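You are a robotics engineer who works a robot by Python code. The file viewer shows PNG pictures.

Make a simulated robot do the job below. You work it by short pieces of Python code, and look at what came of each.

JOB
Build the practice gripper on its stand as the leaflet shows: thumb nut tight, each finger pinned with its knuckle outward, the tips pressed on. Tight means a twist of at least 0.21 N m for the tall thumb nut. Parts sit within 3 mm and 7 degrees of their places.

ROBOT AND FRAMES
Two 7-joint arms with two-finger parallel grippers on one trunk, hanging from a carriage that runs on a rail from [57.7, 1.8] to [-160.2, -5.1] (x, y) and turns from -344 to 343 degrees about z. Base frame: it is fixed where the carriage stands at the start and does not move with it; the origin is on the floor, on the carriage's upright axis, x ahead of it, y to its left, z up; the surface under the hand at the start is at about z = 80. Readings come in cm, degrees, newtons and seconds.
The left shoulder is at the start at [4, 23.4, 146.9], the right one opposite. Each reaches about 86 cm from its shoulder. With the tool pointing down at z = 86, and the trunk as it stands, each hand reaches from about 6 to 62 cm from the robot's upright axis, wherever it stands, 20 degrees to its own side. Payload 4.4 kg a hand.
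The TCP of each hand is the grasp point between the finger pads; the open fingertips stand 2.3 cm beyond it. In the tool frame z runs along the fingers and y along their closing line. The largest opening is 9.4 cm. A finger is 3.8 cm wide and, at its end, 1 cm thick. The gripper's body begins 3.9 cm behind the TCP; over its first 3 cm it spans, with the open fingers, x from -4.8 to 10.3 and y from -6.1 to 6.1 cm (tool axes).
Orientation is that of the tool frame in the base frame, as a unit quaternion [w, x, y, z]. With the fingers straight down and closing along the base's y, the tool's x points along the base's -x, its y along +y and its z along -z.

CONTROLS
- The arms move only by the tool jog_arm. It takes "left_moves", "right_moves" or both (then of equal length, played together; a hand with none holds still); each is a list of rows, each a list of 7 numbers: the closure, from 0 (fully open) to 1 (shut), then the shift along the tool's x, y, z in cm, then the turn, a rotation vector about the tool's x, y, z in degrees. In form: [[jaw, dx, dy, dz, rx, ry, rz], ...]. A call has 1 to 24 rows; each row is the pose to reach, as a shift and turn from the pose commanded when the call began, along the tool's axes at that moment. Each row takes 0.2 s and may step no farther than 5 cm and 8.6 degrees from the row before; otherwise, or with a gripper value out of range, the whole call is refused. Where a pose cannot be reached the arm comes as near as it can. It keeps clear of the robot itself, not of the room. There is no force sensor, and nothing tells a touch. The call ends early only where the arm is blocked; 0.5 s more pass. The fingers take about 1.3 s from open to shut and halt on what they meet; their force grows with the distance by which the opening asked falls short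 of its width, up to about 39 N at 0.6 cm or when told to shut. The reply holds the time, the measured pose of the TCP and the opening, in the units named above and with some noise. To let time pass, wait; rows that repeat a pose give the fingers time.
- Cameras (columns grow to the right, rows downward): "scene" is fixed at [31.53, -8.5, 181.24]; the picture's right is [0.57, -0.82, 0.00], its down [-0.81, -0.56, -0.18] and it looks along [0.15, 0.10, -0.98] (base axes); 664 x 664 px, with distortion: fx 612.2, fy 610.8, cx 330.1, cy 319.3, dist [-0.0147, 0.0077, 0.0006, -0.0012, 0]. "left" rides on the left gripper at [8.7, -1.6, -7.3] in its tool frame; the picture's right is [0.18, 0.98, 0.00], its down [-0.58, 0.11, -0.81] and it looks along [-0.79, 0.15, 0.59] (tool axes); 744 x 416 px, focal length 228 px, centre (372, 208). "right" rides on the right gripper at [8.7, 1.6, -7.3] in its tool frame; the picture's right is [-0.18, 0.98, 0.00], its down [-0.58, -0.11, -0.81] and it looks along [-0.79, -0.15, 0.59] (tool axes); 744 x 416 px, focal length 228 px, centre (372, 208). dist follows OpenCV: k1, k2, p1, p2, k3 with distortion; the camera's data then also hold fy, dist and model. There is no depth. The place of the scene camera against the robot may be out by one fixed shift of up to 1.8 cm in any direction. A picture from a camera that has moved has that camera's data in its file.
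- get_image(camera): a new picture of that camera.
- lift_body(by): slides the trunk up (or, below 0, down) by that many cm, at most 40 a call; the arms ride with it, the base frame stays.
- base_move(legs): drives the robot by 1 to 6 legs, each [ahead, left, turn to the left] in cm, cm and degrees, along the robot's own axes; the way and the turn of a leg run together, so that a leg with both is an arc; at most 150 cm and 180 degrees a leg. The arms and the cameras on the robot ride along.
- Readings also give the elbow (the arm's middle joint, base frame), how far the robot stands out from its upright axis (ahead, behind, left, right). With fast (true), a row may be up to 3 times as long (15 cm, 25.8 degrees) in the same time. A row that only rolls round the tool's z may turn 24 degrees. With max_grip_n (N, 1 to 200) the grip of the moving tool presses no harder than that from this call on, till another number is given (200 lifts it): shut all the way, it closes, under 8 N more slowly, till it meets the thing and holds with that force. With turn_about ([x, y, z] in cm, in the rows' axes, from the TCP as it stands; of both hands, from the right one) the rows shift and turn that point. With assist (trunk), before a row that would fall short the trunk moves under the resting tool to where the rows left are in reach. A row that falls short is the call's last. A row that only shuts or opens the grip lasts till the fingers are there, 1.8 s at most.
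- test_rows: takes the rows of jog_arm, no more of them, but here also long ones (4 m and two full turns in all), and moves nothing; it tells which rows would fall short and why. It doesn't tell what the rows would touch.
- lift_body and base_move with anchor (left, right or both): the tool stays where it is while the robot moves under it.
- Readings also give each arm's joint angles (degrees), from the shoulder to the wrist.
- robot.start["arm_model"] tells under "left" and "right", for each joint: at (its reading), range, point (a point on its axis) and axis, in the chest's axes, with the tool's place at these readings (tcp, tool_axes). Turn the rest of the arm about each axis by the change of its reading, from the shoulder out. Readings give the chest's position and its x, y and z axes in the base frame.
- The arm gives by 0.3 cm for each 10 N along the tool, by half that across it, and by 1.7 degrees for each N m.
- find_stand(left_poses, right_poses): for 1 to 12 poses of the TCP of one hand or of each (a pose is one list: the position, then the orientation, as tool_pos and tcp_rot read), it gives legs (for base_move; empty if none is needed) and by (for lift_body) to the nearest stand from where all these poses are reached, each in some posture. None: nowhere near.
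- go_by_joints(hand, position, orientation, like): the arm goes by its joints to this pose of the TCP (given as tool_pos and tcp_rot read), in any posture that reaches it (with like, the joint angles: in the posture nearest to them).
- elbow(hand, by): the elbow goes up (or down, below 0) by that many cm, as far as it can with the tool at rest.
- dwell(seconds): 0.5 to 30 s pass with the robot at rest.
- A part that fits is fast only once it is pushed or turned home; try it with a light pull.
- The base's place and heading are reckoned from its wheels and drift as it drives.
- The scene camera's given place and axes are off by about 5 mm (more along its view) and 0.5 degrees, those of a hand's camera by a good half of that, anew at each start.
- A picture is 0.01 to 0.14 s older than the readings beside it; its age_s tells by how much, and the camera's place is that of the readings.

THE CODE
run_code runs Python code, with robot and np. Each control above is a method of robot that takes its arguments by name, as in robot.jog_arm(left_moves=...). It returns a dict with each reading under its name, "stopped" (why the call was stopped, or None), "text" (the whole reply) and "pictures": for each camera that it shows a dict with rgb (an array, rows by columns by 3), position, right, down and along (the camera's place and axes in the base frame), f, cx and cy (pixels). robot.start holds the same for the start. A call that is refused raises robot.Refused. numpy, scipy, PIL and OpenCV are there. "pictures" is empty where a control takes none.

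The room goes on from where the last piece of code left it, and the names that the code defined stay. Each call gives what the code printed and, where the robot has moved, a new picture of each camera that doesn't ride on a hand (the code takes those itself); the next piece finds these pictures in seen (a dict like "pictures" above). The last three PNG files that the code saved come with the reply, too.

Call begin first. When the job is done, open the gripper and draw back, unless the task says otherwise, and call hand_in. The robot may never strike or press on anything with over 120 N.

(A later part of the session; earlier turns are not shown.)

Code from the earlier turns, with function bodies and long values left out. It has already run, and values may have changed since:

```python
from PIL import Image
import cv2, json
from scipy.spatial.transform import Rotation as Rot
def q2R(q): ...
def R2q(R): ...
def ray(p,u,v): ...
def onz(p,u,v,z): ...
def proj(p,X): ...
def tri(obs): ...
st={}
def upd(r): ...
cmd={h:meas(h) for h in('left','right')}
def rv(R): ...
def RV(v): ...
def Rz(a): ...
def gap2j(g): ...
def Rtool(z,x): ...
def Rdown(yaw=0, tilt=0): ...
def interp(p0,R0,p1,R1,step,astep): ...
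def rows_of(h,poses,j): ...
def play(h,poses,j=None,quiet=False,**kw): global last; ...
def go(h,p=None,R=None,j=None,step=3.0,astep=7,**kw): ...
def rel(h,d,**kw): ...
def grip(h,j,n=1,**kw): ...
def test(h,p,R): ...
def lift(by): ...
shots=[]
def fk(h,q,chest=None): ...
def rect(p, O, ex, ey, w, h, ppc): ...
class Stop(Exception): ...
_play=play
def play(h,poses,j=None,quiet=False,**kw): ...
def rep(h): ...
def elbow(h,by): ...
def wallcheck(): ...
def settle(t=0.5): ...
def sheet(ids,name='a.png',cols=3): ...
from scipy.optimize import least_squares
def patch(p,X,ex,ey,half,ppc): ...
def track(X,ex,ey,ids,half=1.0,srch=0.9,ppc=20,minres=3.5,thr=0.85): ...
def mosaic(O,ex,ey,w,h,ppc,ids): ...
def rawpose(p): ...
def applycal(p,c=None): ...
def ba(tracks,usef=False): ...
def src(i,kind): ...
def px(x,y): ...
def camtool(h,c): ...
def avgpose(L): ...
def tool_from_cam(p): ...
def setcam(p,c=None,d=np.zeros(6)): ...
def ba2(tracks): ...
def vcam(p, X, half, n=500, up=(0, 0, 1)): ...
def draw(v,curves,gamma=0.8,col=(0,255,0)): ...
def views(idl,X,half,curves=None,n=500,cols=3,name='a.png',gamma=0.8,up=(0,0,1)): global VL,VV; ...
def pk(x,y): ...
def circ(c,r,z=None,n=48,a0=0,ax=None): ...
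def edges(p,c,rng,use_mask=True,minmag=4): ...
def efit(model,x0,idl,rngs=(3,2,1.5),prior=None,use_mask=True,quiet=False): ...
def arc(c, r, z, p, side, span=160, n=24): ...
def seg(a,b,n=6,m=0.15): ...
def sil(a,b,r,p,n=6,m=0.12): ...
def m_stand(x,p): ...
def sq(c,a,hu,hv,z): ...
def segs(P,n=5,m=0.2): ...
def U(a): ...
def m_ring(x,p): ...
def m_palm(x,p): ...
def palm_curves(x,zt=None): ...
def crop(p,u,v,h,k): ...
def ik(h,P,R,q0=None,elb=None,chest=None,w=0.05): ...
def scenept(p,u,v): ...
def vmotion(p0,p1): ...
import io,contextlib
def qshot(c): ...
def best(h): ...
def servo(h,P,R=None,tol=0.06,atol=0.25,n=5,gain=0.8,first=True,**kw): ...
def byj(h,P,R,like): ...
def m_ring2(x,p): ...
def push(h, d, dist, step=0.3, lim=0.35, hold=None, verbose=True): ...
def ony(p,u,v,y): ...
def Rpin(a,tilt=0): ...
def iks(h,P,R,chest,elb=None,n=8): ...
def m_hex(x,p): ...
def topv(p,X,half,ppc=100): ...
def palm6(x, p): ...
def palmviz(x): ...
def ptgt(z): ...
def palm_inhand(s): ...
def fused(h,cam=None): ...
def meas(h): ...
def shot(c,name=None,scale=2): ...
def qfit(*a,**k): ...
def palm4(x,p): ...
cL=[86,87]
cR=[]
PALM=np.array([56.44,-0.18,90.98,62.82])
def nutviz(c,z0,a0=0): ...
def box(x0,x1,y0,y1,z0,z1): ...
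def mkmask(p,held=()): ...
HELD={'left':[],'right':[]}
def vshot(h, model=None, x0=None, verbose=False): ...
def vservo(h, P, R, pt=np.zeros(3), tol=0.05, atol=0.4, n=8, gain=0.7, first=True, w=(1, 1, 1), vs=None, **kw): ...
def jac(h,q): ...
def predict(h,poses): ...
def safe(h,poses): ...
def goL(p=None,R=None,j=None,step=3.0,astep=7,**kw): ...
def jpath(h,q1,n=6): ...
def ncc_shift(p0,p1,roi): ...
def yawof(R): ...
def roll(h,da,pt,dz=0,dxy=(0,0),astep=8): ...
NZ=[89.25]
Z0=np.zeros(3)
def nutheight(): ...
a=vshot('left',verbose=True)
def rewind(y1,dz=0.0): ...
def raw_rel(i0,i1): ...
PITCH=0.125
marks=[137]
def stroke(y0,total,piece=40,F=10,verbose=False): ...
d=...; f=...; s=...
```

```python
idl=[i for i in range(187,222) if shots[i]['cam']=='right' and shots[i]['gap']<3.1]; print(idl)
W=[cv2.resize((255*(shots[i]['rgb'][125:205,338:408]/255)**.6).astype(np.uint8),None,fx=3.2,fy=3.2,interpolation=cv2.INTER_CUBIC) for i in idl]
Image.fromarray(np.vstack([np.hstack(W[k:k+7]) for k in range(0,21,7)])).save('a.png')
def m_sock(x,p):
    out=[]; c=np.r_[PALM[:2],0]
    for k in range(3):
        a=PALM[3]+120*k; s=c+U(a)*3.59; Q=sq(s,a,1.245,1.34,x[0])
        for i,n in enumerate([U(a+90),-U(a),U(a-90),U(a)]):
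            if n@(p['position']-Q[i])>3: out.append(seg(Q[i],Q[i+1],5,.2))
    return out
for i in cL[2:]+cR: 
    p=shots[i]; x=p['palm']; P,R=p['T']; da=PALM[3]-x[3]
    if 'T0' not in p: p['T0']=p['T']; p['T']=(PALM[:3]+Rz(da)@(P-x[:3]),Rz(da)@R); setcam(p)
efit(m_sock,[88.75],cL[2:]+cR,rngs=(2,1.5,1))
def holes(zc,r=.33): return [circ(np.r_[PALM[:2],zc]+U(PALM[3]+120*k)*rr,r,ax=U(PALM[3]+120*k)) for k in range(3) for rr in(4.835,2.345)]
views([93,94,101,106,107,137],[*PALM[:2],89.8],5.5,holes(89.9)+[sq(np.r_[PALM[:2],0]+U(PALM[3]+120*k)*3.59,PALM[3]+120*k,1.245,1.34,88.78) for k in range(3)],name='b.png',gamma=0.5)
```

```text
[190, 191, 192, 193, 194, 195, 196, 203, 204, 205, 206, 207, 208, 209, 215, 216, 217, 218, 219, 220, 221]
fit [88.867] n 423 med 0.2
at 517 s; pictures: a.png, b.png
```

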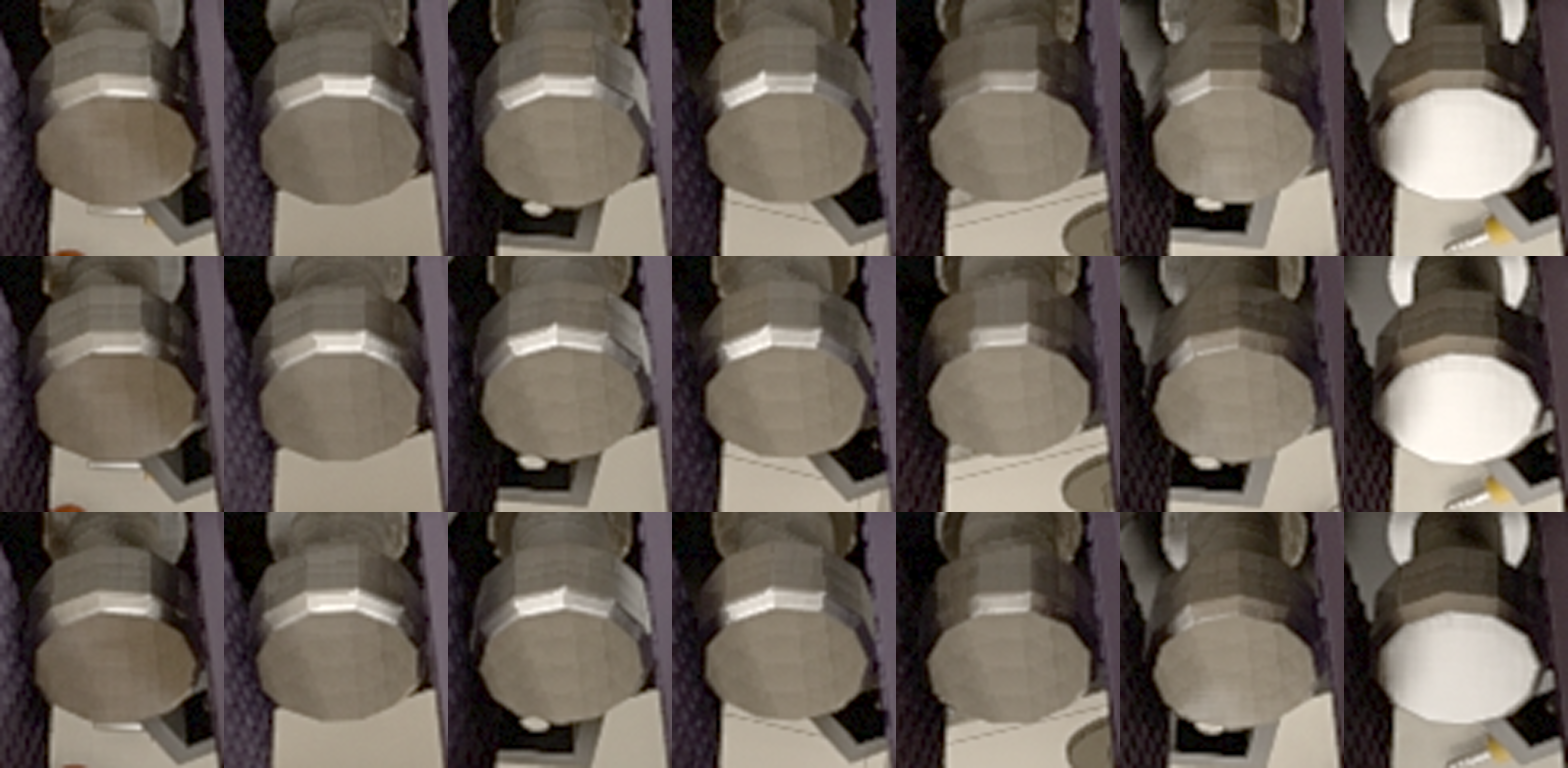

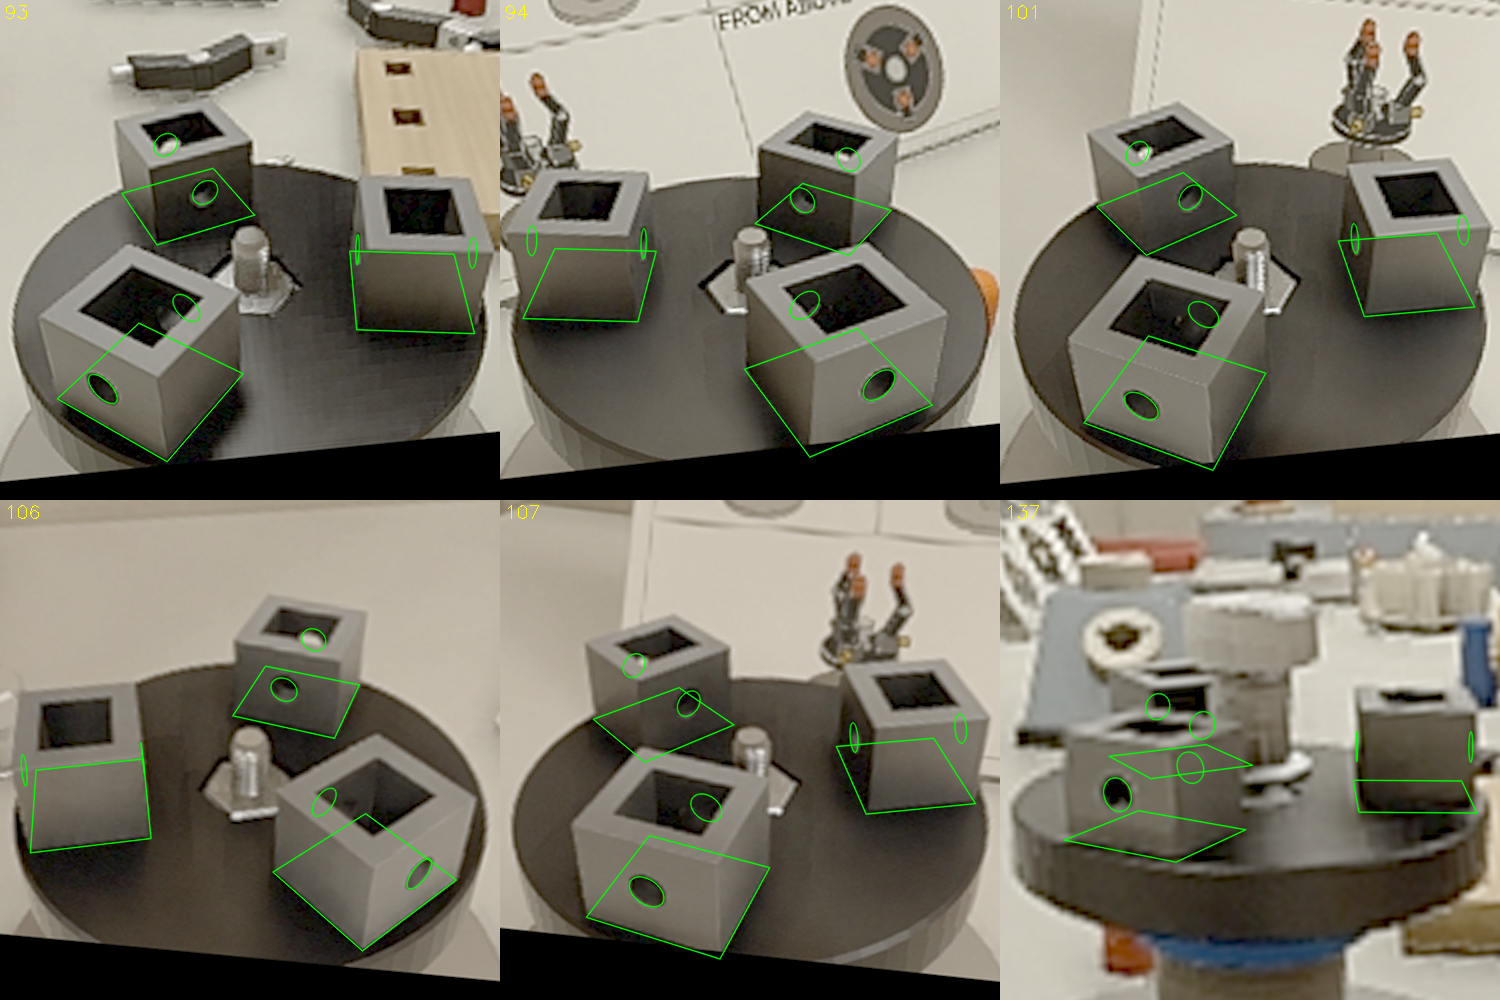

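```python
NZ[0]=88.8
def m_nut(x,p):
    c=np.r_[x[:2],0]; out=[]; az=np.degrees(np.arctan2(*(p['position']-c)[[1,0]]))
    for k in range(12):
        a=x[2]+30*k; d=abs((a+15-az+180)%360-180)
        if d>125: out.append(seg(c+U(a)*1.3+[0,0,x[3]],c+U(a+30)*1.3+[0,0,x[3]],6,.1))
        if d<50: out.append(seg(c+U(a)*1.3+[0,0,x[3]],c+U(a+30)*1.3+[0,0,x[3]],6,.1))
    return out
def nutang(s):
    # 12-fold harmonic of the radius of the top face's outline
    z=NZ[0]+3.87; az=np.arctan2(*(s['position'][:2]-PALM[:2])[::-1]); out=[]
    for a0,a1 in((125,235),(-50,50)):
        t=az+np.radians(np.linspace(a0,a1,70)); c=np.stack([PALM[0]+1.28*np.cos(t),PALM[1]+1.28*np.sin(t),np.full(70,z)],1)
        m=s.pop('mask',None); q,nn,ok=edges(s,c,2.5,use_mask=False); s['mask']=m
        r=np.array([np.linalg.norm(onz(s,*u,z)[:2]-PALM[:2]) for u in q]); A=np.stack([np.ones(70),np.cos(t),np.sin(t),np.cos(12*t),np.sin(12*t)],1)
        f=least_squares(lambda w:(A@w-r)[ok],[1.28,0,0,0,0],loss='cauchy',f_scale=0.02).x
        out.append((round(float(np.degrees(np.arctan2(f[4],f[3]))/12%30),1),round(float(np.hypot(f[3],f[4])),3)))
    return out
for i in idl: print(i,round(yawof(shots[i]['T'][1])%30,1),nutang(shots[i]))
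```

```text
190 10.7 [(10.2, 0.027), (3.6, 0.009)]
191 0.9 [(2.9, 0.016), (5.5, 0.021)]
192 20.2 [(14.5, 0.002), (21.0, 0.015)]
193 10.7 [(11.9, 0.015), (16.2, 0.012)]
194 0.7 [(2.3, 0.016), (26.4, 0.013)]
195 20.7 [(10.0, 0.005), (26.0, 0.015)]
196 10.7 [(14.6, 0.014), (17.1, 0.015)]
203 10.8 [(16.3, 0.028), (15.9, 0.015)]
204 1.3 [(6.2, 0.014), (6.8, 0.023)]
205 21.1 [(11.8, 0.025), (13.1, 0.015)]
206 11.4 [(12.4, 0.017), (8.2, 0.013)]
207 0.8 [(9.8, 0.009), (12.4, 0.004)]
208 21.7 [(7.3, 0.026), (8.9, 0.019)]
209 11.0 [(6.4, 0.007), (11.7, 0.011)]
215 10.3 [(17.0, 0.024), (8.6, 0.008)]
216 1.4 [(11.6, 0.015), (6.6, 0.017)]
217 20.6 [(8.9, 0.029), (7.1, 0.013)]
218 10.9 [(10.3, 0.013), (6.2, 0.012)]
219 0.3 [(8.3, 0.015), (13.4, 0.011)]
220 20.8 [(6.7, 0.031), (6.0, 0.016)]
221 11.3 [(7.6, 0.015), (9.5, 0.014)]
at 517 s; pictures: none, as the robot has not moved
```

```python
def refpic():
    with contextlib.redirect_stdout(io.StringIO()):
        s=vservo('right',[*PALM[:2],96.5],Rdown(40,0),tol=0.1,step=1.5,astep=8,n=3)
    return s
def nuttop(s): return (255*(topv(s,[*PALM[:2],NZ[0]+3.87],2.0,120)/255)**0.8).astype(np.uint8)
def tighten(F,y0=54,steps=12,da=4):
    with contextlib.redirect_stdout(io.StringIO()):
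        s=vservo('right',[*PALM[:2],NZ[0]+5.05],Rdown(y0+20,0),tol=0.1,step=1.5,astep=8,n=3)
    free=[]
    for k in range(5):
        roll('right',-4,Z0); settle(); s=vshot('right'); free.append(yawof(s['T0'][1])-yawof(cmd['right'][1]))
    print('free lag',np.round(free,2))
    grip('right',1.0,max_grip_n=F,quiet=True); settle(); L=[]
    for k in range(steps):
        roll('right',-da,Z0); settle(); s=vshot('right'); lag=yawof(s['T0'][1])-yawof(cmd['right'][1])-np.mean(free)
        L.append(lag); print(k,'yaw',round(yawof(cmd['right'][1]),1),'wind-up',round(lag,2),'gap',st['right_finger_gap'],'palm corr',s['dv'].round(2),'nut',nutang(s))
        if abs(s['dv'][3])>2.5: print('stand turns'); break
    grip('right',gap2j(4.5),quiet=True); settle(); s=vshot('right'); print('after release',round(yawof(s['T0'][1])-yawof(cmd['right'][1])-np.mean(free),2),'mean wind-up',np.mean(L[2:]).round(2))
rel('right',[0,0,2.5],quiet=True)
r0=refpic(); print(nutang(r0))
tighten(22)
rel('right',[0,0,2.5],quiet=True); r1=refpic(); print(nutang(r1))
Image.fromarray(np.hstack([nuttop(r0),nuttop(r1)])).save('a.png')
```

```text
[(5.7, 0.022), (6.6, 0.014)]
free lag [-0.17  0.03 -0.04 -0.03 -0.17]
0 yaw 50.0 wind-up 0.4 gap 2.86 palm corr [-0.01 -0.03  0.05  0.32] nut [(2.6, 0.015), (3.9, 0.017)]
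1 yaw 46.0 wind-up 0.42 gap 2.86 palm corr [-0.   -0.01  0.07  0.33] nut [(3.2, 0.011), (1.0, 0.018)]
2 yaw 42.0 wind-up 0.16 gap 2.86 palm corr [-0.07 -0.03 -0.02  0.3 ] nut [(23.9, 0.002), (28.2, 0.017)]
3 yaw 38.0 wind-up 0.43 gap 2.86 palm corr [-0.03  0.06  0.03  0.36] nut [(24.1, 0.01), (24.8, 0.016)]
4 yaw 34.0 wind-up 0.41 gap 2.86 palm corr [-0.02 -0.01  0.    0.48] nut [(21.1, 0.019), (21.4, 0.016)]
5 yaw 30.0 wind-up 0.64 gap 2.86 palm corr [-0.05  0.02  0.02  0.67] nut [(12.4, 0.016), (18.8, 0.016)]
6 yaw 26.0 wind-up 0.44 gap 2.86 palm corr [0.01 0.03 0.08 0.88] nut [(11.3, 0.02), (14.7, 0.016)]
7 yaw 22.0 wind-up 0.64 gap 2.87 palm corr [0.03 0.07 0.02 0.86] nut [(11.7, 0.03), (11.9, 0.015)]
8 yaw 18.0 wind-up 0.39 gap 2.86 palm corr [ 0.01 -0.02 -0.12  0.27] nut [(20.8, 0.038), (11.2, 0.011)]
9 yaw 14.0 wind-up 0.6 gap 2.87 palm corr [ 0.05 -0.02 -0.11  0.96] nut [(29.9, 0.045), (10.0, 0.024)]
10 yaw 10.0 wind-up 0.15 gap 2.87 palm corr [ 0.02 -0.01 -0.17  0.92] nut [(6.5, 0.028), (6.1, 0.022)]
11 yaw 6.0 wind-up 0.45 gap 2.86 palm corr [ 0.04  0.05 -0.05  1.15] nut [(1.9, 0.005), (3.6, 0.014)]
after release -0.13 mean wind-up 0.43
[(6.5, 0.016), (6.6, 0.008)]
at 556 s; pictures: scene, a.png
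```

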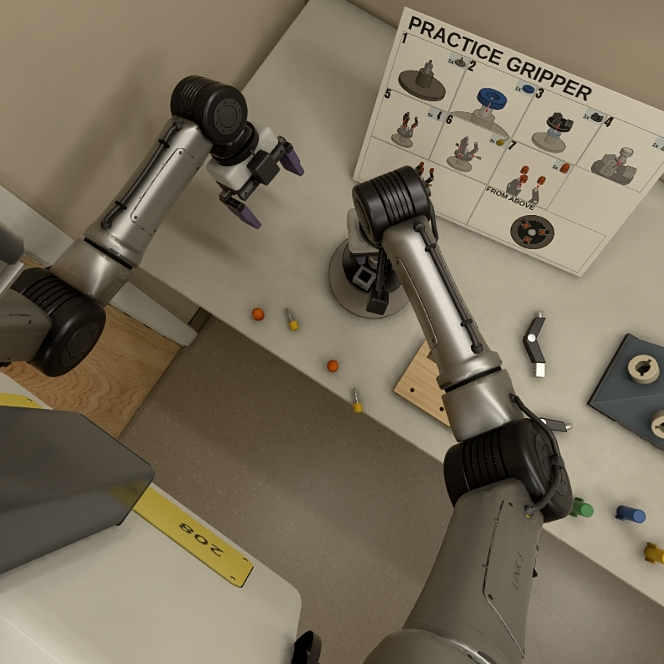

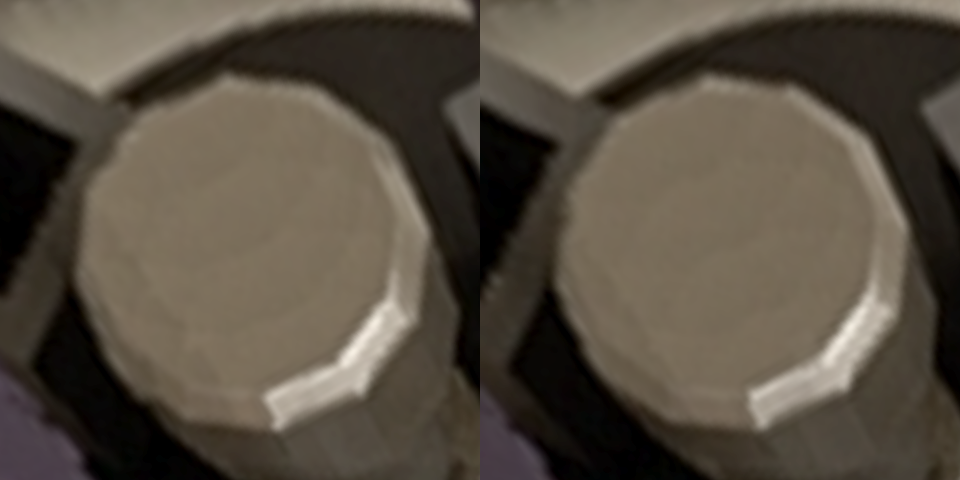

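```python
tighten(36,y0=51,steps=14)
rel('right',[0,0,2.5],quiet=True); r2=refpic(); print(nutang(r2),r2['dv'].round(2))
Image.fromarray(np.hstack([nuttop(r1),nuttop(r2)])).save('a.png')
```

```text
free lag [ 0.06  0.03 -0.09 -0.21  0.07]
0 yaw 46.0 wind-up 0.4 gap 2.86 palm corr [-0.06  0.03 -0.    1.05] nut [(8.2, 0.025), (7.0, 0.014)]
1 yaw 42.0 wind-up 0.55 gap 2.86 palm corr [-0.03  0.02  0.01  1.16] nut [(9.5, 0.03), (6.6, 0.015)]
2 yaw 38.0 wind-up 0.32 gap 2.86 palm corr [-0.03 -0.02 -0.03  1.14] nut [(6.9, 0.02), (6.0, 0.016)]
3 yaw 34.0 wind-up 0.69 gap 2.86 palm corr [-0.01 -0.01  0.    1.35] nut [(2.9, 0.021), (2.5, 0.016)]
4 yaw 30.0 wind-up 0.63 gap 2.86 palm corr [-0.01 -0.02  0.01  1.39] nut [(26.9, 0.037), (29.5, 0.011)]
5 yaw 26.0 wind-up 0.57 gap 2.86 palm corr [-0.04 -0.   -0.01  1.63] nut [(26.6, 0.021), (28.3, 0.011)]
6 yaw 22.0 wind-up 0.48 gap 2.86 palm corr [-0.07 -0.02  0.09  1.16] nut [(23.6, 0.026), (22.7, 0.011)]
7 yaw 18.0 wind-up 0.41 gap 2.86 palm corr [ 0.   -0.03 -0.08  2.03] nut [(20.3, 0.023), (21.7, 0.011)]
8 yaw 14.0 wind-up 0.66 gap 2.86 palm corr [-0.03  0.06  0.09  0.88] nut [(22.0, 0.009), (12.6, 0.012)]
9 yaw 10.0 wind-up 0.56 gap 2.86 palm corr [ 0.03 -0.   -0.1   2.22] nut [(19.9, 0.007), (11.6, 0.02)]
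10 yaw 6.0 wind-up 0.48 gap 2.86 palm corr [-0.01  0.03  0.    2.34] nut [(11.2, 0.012), (7.5, 0.025)]
11 yaw 2.0 wind-up 0.59 gap 2.86 palm corr [ 0.05  0.04 -0.02  2.71] nut [(7.0, 0.012), (4.2, 0.013)]
stand turns
after release 0.02 mean wind-up 0.54
[(4.7, 0.019), (4.4, 0.014)] [-0.    0.03  0.01  2.52]
at 588 s; pictures: scene, a.png
```

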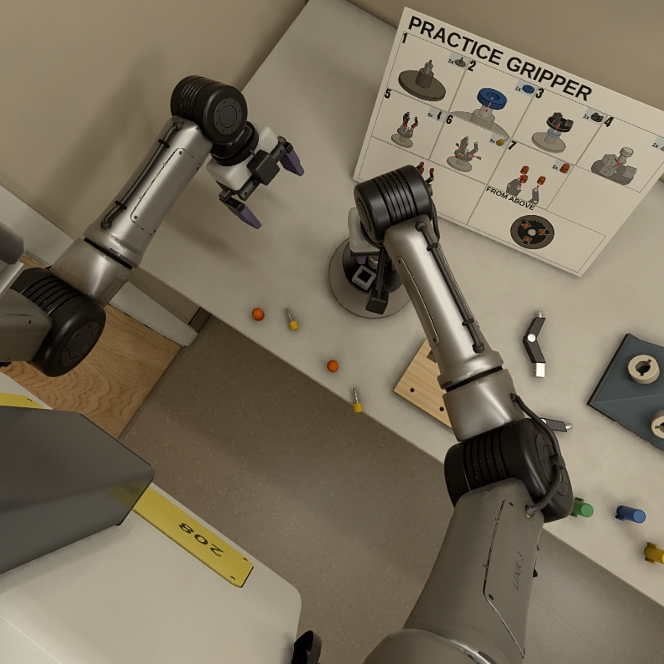

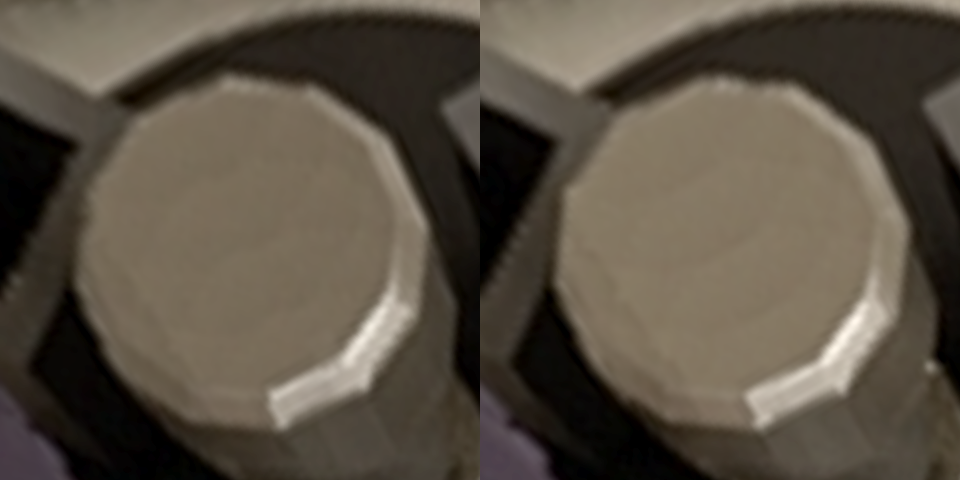

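```python
PALM[3]=62.82-2.5
tighten(200,y0=47,steps=10)
rel('right',[0,0,2.5],quiet=True); r3=refpic(); print(nutang(r3),r3['dv'].round(2))
Image.fromarray(np.hstack([nuttop(r2),nuttop(r3)])).save('a.png')
```

```text
free lag [ 0.06 -0.03 -0.1  -0.01 -0.06]
0 yaw 43.1 wind-up 0.58 gap 2.84 palm corr [-0.01 -0.03  0.02 -0.14] nut [(6.7, 0.027), (5.1, 0.015)]
1 yaw 39.1 wind-up 0.5 gap 2.84 palm corr [ 0.05  0.01  0.08 -0.04] nut [(5.7, 0.021), (5.1, 0.015)]
2 yaw 35.1 wind-up 0.51 gap 2.81 palm corr [-0.01  0.03  0.03  0.09] nut [(4.6, 0.017), (5.0, 0.014)]
3 yaw 31.1 wind-up 0.37 gap 2.81 palm corr [-0.01  0.04  0.03  0.13] nut [(26.5, 0.028), (4.0, 0.01)]
4 yaw 27.1 wind-up 0.4 gap 2.81 palm corr [-0.01 -0.02  0.02  0.23] nut [(6.1, 0.014), (4.5, 0.007)]
5 yaw 23.1 wind-up 0.49 gap 2.81 palm corr [0.02 0.01 0.02 0.5 ] nut [(5.6, 0.026), (7.4, 0.01)]
6 yaw 19.1 wind-up 0.54 gap 2.83 palm corr [-0.03  0.06 -0.02  0.69] nut [(3.4, 0.014), (6.1, 0.017)]
7 yaw 15.1 wind-up 0.56 gap 2.82 palm corr [ 0.01  0.03 -0.07  0.86] nut [(26.9, 0.072), (9.5, 0.033)]
8 yaw 11.1 wind-up 0.36 gap 2.82 palm corr [-0.03  0.01 -0.1   0.28] nut [(22.7, 0.013), (5.1, 0.014)]
9 yaw 7.1 wind-up 0.49 gap 2.82 palm corr [-0.03 -0.01 -0.14  0.68] nut [(2.5, 0.021), (3.4, 0.016)]
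after release -0.04 mean wind-up 0.46
[(1.8, 0.018), (1.1, 0.017)] [-0.04 -0.01 -0.04  0.84]
at 616 s; pictures: scene, a.png
```

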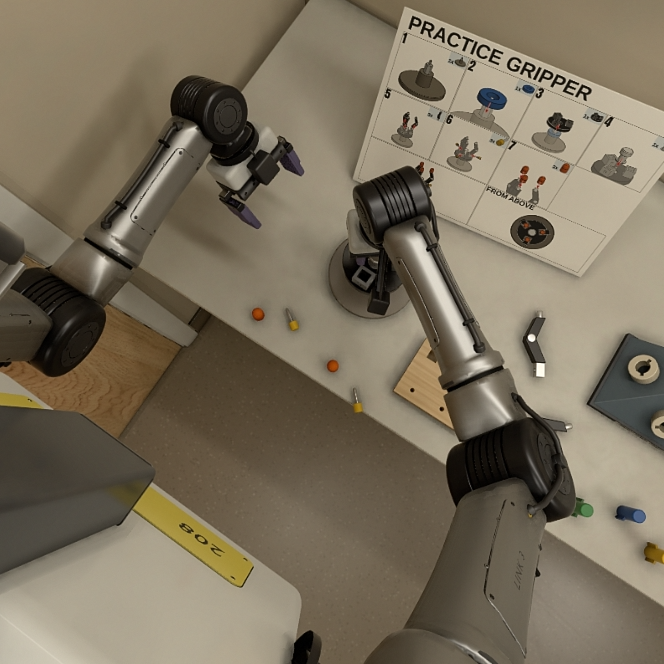

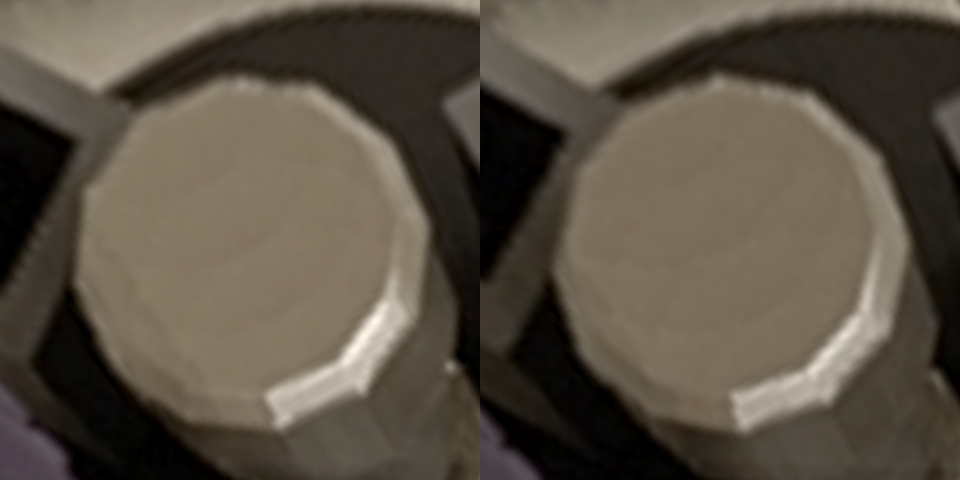

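```python
PALM[3]-=0.84; HELD['right']=[]
xs_=[]
for y in(0,60,120):
    go('right',[*PALM[:2],99.5],Rdown(y,0),j=0,quiet=True); settle(); s=mkmask(qshot('right'),[box(-1.6,1.6,-1.6,1.6,6.7,10)]); xs_.append(qfit(palm4,PALM,[s['id']],rngs=(3,2,1.5,1)))
print(np.round(xs_,2)); PALM[3]=np.mean(xs_,0)[3]
go('right',[56,-14,100],Rdown(40,0))
views([5,9,16,17,22,24],[61,-28.5,80.7],7,name='b.png',gamma=0.6)
FP=dict(so=[(1325,272),(340,722),(843,733),(1334,771)],si=[(1362,253),(341,686),(851,697),(1364,746)],ei=[(1422,297),(417,688),(928,711),(1428,782)],eo=[(1387,323),(420,722),(924,746),(1402,808)],
 hole=[(1355,317),(379,738),(882,755),(377,237)],kn=[(1199,203),(196,736),(692,730),(1194,720),(694,225),(196,227)],uo=[(1143,128),(72,710),(581,689),(1119,654),(584,186)],ui=[(1181,107),(79,678),(596,657),(1148,627),(599,159)],tip=[(33,708),(550,184),(28,225)])
FX={}
for k,v in FP.items(): FX[k],e=tri([pk(*a) for a in v]); print(k,FX[k].round(2),e)
o=(FX['so']+FX['si'])/2; a=o-(FX['eo']+FX['ei'])/2; a[2]=0; a/=np.linalg.norm(a); r=np.cross([0,0,1],a); print('heading',np.degrees(np.arctan2(a[1],a[0])))
for k in FX: print(k,np.round([(FX[k]-o)@a,(FX[k]-o)@r,FX[k][2]],2))
```

```text
[[56.5  -0.19 90.97 59.58]
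 [56.49 -0.08 90.98 59.61]
 [56.45 -0.15 91.   59.47]]
right at [ 56.15 -13.89 100.05] err [0.15 0.11 0.05] rerr [ 0.2 -0.1  0.2] gap 9.34 q [32.5, 29.2, -60.2, 96.0, 42.2, -89.1, 13.6] elb [ 35. -39. 119.] cz 146.87
so [ 59.06 -30.12  81.51] [0.133, 0.016, 0.062, 0.194]
si [ 59.72 -31.39  81.26] [0.062, 0.082, 0.111, 0.223]
ei [ 57.82 -32.37  81.41] [0.109, 0.073, 0.053, 0.226]
eo [ 57.16 -31.2   81.6 ] [0.093, 0.044, 0.044, 0.169]
hole [ 58.11 -30.72  80.8 ] [0.024, 0.009, 0.043, 0.032]
kn [ 61.94 -27.29  81.89] [0.047, 0.066, 0.069, 0.237, 0.033, 0.047]
uo [ 65.3  -26.28  81.75] [0.009, 0.121, 0.078, 0.294, 0.089]
ui [ 66.09 -27.49  81.51] [0.082, 0.048, 0.041, 0.223, 0.057]
tip [ 67.08 -26.37  80.71] [0.033, 0.03, 0.012]
heading 28.537488833450688
so [ 0.01  0.71 81.51]
si [-0.01 -0.71 81.26]
ei [-2.15 -0.67 81.41]
eo [-2.17  0.67 81.6 ]
hole [-1.11  0.64 80.8 ]
kn [ 3.9   1.83 81.89]
uo [ 7.33  1.11 81.75]
ui [ 7.44 -0.33 81.51]
tip [ 8.85  0.18 80.71]
at 626 s; pictures: scene, b.png
```

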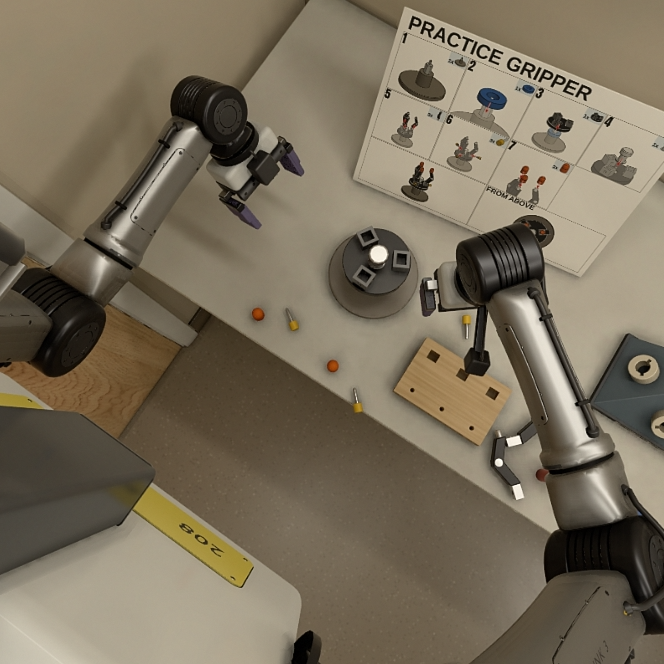

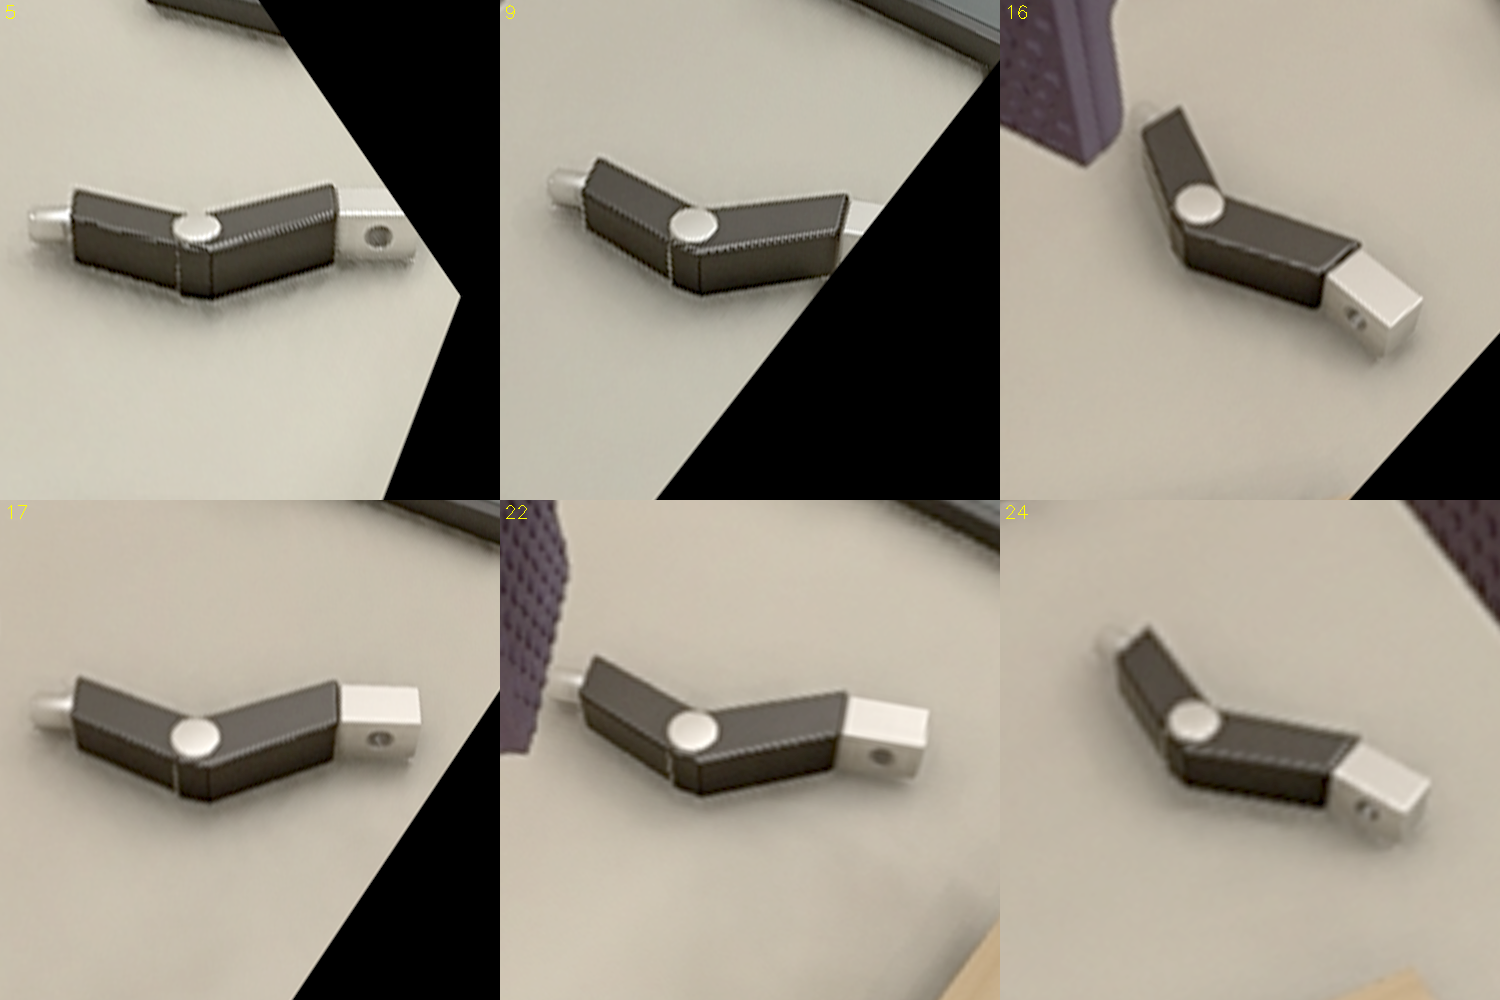

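```python
F1=np.array([61.9,-28.3,80.7]); f1ids=[]
go('right',[60,-26,96],Rdown(30,0))
for y,t,d in [(30,0,8.5),(-20,0,8.5),(-60,0,8.5),(-60,-25,9),(75,0,8.5),(120,0,8.5),(120,-25,9),(30,-25,9)]:
    R=Rdown(y,t); P=F1-R@[1.0,0,d]
    go('right',P,R,step=3,astep=8,quiet=True); settle(); f1ids.append(qshot('right')['id'])
rep('right')
views(f1ids,F1,6.2,n=480,cols=4,gamma=0.6)
```

```text
right at [ 60.41 -25.93  96.04] err [0.41 0.07 0.04] rerr [-0.1  0.   0. ] gap 9.34 q [31.1, 35.8, -54.3, 83.1, 46.4, -79.2, 6.7] elb [ 34. -43. 121.] cz 146.87
right at [ 65.37 -25.7   88.68] err [-0.61  0.25  0.24] rerr [ 0.3 -0.2  8.2] gap 9.34 q [48.9, 2.3, -49.9, 9.3, 33.3, -76.7, -26.6] elb [ 45. -22. 124.] cz 146.96
at 647 s; pictures: scene, a.png
```

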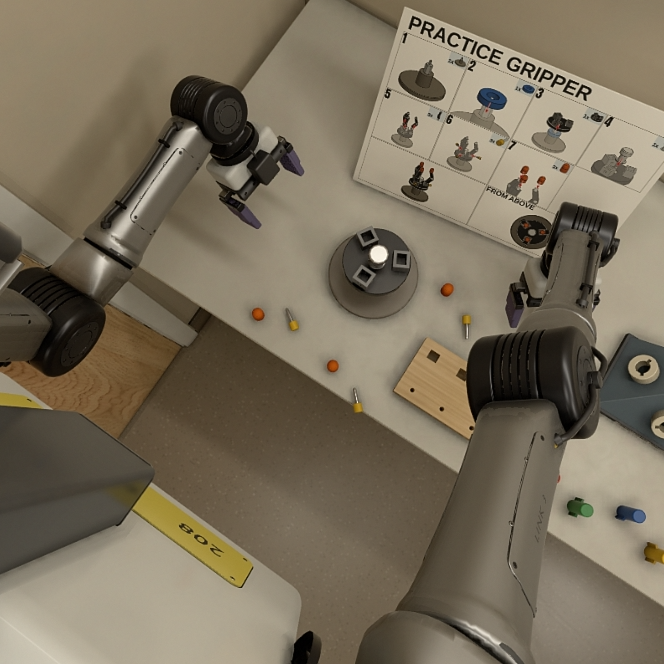

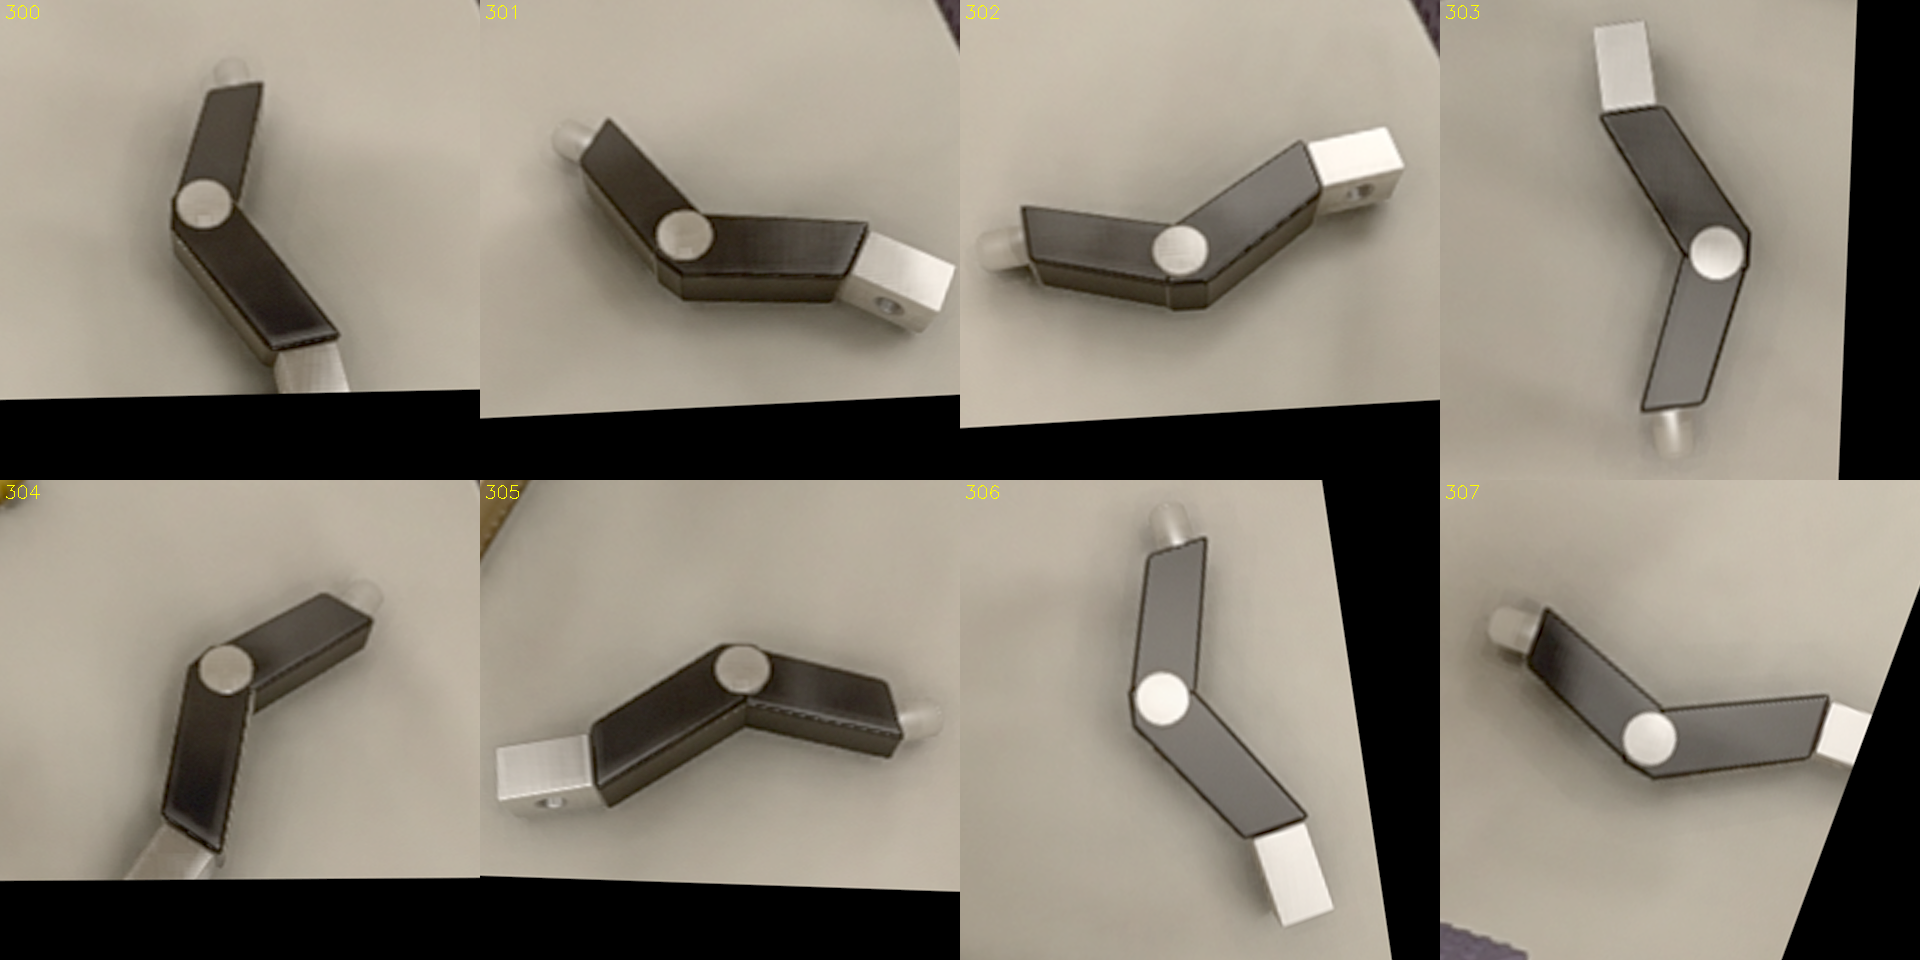

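```python
print(last['text'][-300:])
def play(h,poses,j=None,quiet=False,lim=(0.9,1.6),**kw):
    ok=_play(h,poses,j,quiet,**kw)
    if not ok: raise Stop()
    p,R=meas(h)
    if 'short' in last['text'] or np.linalg.norm(p-cmd[h][0])>lim[0] or np.linalg.norm(rv(R@cmd[h][1].T))>lim[1]:
        print('OFF TARGET',last['text'].split('chest axes')[1][60:]); rep(h); raise Stop()
    return ok
cmd['right']=meas('right')
try: rel('right',[-2,0,4])
except Stop: pass
from scipy.spatial import ConvexHull
def prism(poly,t):
    poly=np.array(poly,float); n=len(poly); V=np.array([[a,r,s*t] for s in(-1,1) for a,r in poly]); c=V.mean(0); F=[]; E=[]
    for i in range(n):
        d=poly[(i+1)%n]-poly[i]; nn=np.array([d[1],-d[0],0]); nn/=np.linalg.norm(nn); nn*=np.sign(nn@(V[i]-c)); F.append((nn,nn@V[i]))
    F+=[(np.array([0,0,-1.]),t),(np.array([0,0,1.]),t)]
    for i in range(n): E+=[(i,(i+1)%n,i,n),(n+i,n+(i+1)%n,i,n+1),(i,n+i,(i-1)%n,i)]
    return V,F,E
FD=np.array([-2.18,0.68,0.77, 0.8,0.8,3.5,2.62,4.35,1.0,3.9, 7.4,0.95,-0.6,2.5,0.75, 3.9,1.83,0.68,0.95, 0.18,0.42,8.8])
def fparts(d):
    tl,tr,tt, sr,lt,ka,kr,ka2,ir,ia, ua,uo,ui,kr2,ut, ca,cr,cR,ct, sr_,sR,sa=d
    return [prism([(tl,-tr),(tl,tr),(0,tr),(0,-tr)],tt),prism([(0,-sr),(0,sr),(ka,kr),(ka2,kr),(ia,ir)],lt),prism([(ia,ir),(ka2,kr2),(ua,uo),(ua,ui)],ut)]
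def hidden(P,o,parts,skip):
    h=np.zeros(len(P),bool)
    for k,(V,F,E) in enumerate(parts):
        if k==skip: continue
        t0=np.full(len(P),0.004);t1=np.ones(len(P)); D=o-P
        for n,c in F:
            den=D@n; num=c+0.04-P@n; t=num/np.where(abs(den)<1e-9,1e-9,den)
            t1=np.where(den>0,np.minimum(t1,t),t1); t0=np.where(den<=0,np.maximum(t0,t),t0)
        h|=t0<t1
    return h
def fselect(d,X,R,p,alltang=True):
    # visible edges worth fitting: list of (part, edge, sample positions)
    parts=fparts(d); o=R.T@(p['position']-X); sel=[]
    for k,(V,F,E) in enumerate(parts):
        for i,j,f1,f2 in E:
            m=(V[i]+V[j])/2; v=(o-m)/np.linalg.norm(o-m); c1,c2=F[f1][0]@v,F[f2][0]@v
            if max(c1,c2)<0.1: continue
            if min(c1,c2)>0 and (k>0 or min(c1,c2)<0.25): continue
            L=np.linalg.norm(V[j]-V[i]); s=np.linspace(.15,.85,max(3,int(L/0.35))); P=V[i]+s[:,None]*(V[j]-V[i]); ok=~hidden(P,o,parts,k)
            if ok.sum()>=2: sel.append((k,i,j,s[ok]))
    return sel,np.sign(o[2]),abs(o[2])/np.linalg.norm(o)
def fcurves(d,X,R,sel):
    parts=fparts(d); s_,side,c=sel
    out=[X+(parts[k][0][i]+s[:,None]*(parts[k][0][j]-parts[k][0][i]))@R.T for k,i,j,s in s_]
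    if c>0.35: out.append(X+circ([d[15],d[16],side*d[18]],d[17],n=20)[:-1]@R.T)
    return out
def fwire(X,R,d=None):
    d=FD if d is None else d; out=[X+V[[i,j]]@R.T for V,F,E in fparts(d) for i,j,_,_ in E]
    return out+[X+circ([d[15],d[16],s*d[18]],d[17],n=20)@R.T for s in(1,-1)]+[X+circ([a,d[19],0],d[20],ax=[1,0,0],n=16)@R.T for a in(d[10],d[21])]
def ffit(X,R,idl,rngs=(4,3,2,1.5,1),shape=False,prior=None,quiet=False):
    global FD
    for rng in rngs:
        sel={i:fselect(FD,X,R,shots[i]) for i in idl}
        if shape:
            x=qfit(lambda x,p:fcurves(x[6:],X+x[:3],RV(x[3:6])@R,sel[p['id']]),np.r_[np.zeros(6),FD],idl,rngs=(rng,),prior=[9]*6+[.3]*22); FD=x[6:]
        else:
            f=efit if (rng==rngs[-1] and not quiet) else qfit
            x=f(lambda x,p:fcurves(FD,X+x[:3],RV(x[3:6])@R,sel[p['id']]),np.zeros(6),idl,rngs=(rng,),prior=prior)
        X=X+x[:3]; R=RV(x[3:6])@R
    return X,R
def Rlying(hd,roll=7): return Rz(hd)@RV([roll,0,0])
X1,R1=np.array([59.43,-30.82,80.65]),Rlying(28.5)
X1,R1=ffit(X1,R1,f1ids); X1,R1=ffit(X1,R1,f1ids,rngs=(2,1.5,1.5,1),shape=True)
print(X1.round(2),Rot.from_matrix(R1).as_euler('ZYX',degrees=True).round(1)); print(FD.round(2))
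views(f1ids,F1,6.2,fwire(X1,R1),n=480,cols=4,gamma=0.6)
```

```text
oints allow a turn about the tool's z of: [200.0, -150.0]
trunk travel left (down, up): [-60.6, 16.4]
robot x, y, heading: [11.69, 0.41, 0.0]
stands out: [64.9, 9.4, 32.4, 32.4]
chest position: [11.43, 0.24, 146.96]
chest axes: [[1.0, 0.0047, 0.0001], [-0.0047, 1.0, 0.0001], [-0.0001, -0.0001, 1.0]]
right at [ 63.13 -25.72  92.68] err [-0.24 -0.03  0.01] rerr [ 0.  -0.1  0. ] gap 9.34 q [38.8, 17.3, -51.0, 50.0, 35.8, -95.7, -13.9] elb [ 40. -32. 120.] cz 146.94
fit [-0.002 -0.002  0.002  0.008  0.004  0.029] n 555 med 0.53
[ 59.56 -30.69  80.71] [31.2 -1.7  1.1]
[-2.33  0.65  0.81  0.79  0.89  3.08  2.35  4.41  0.78  3.76  7.37  0.83 -0.84  2.3   0.65  3.86  1.61  0.66  1.06  0.18  0.42  8.8 ]
at 648 s; pictures: scene, a.png
```

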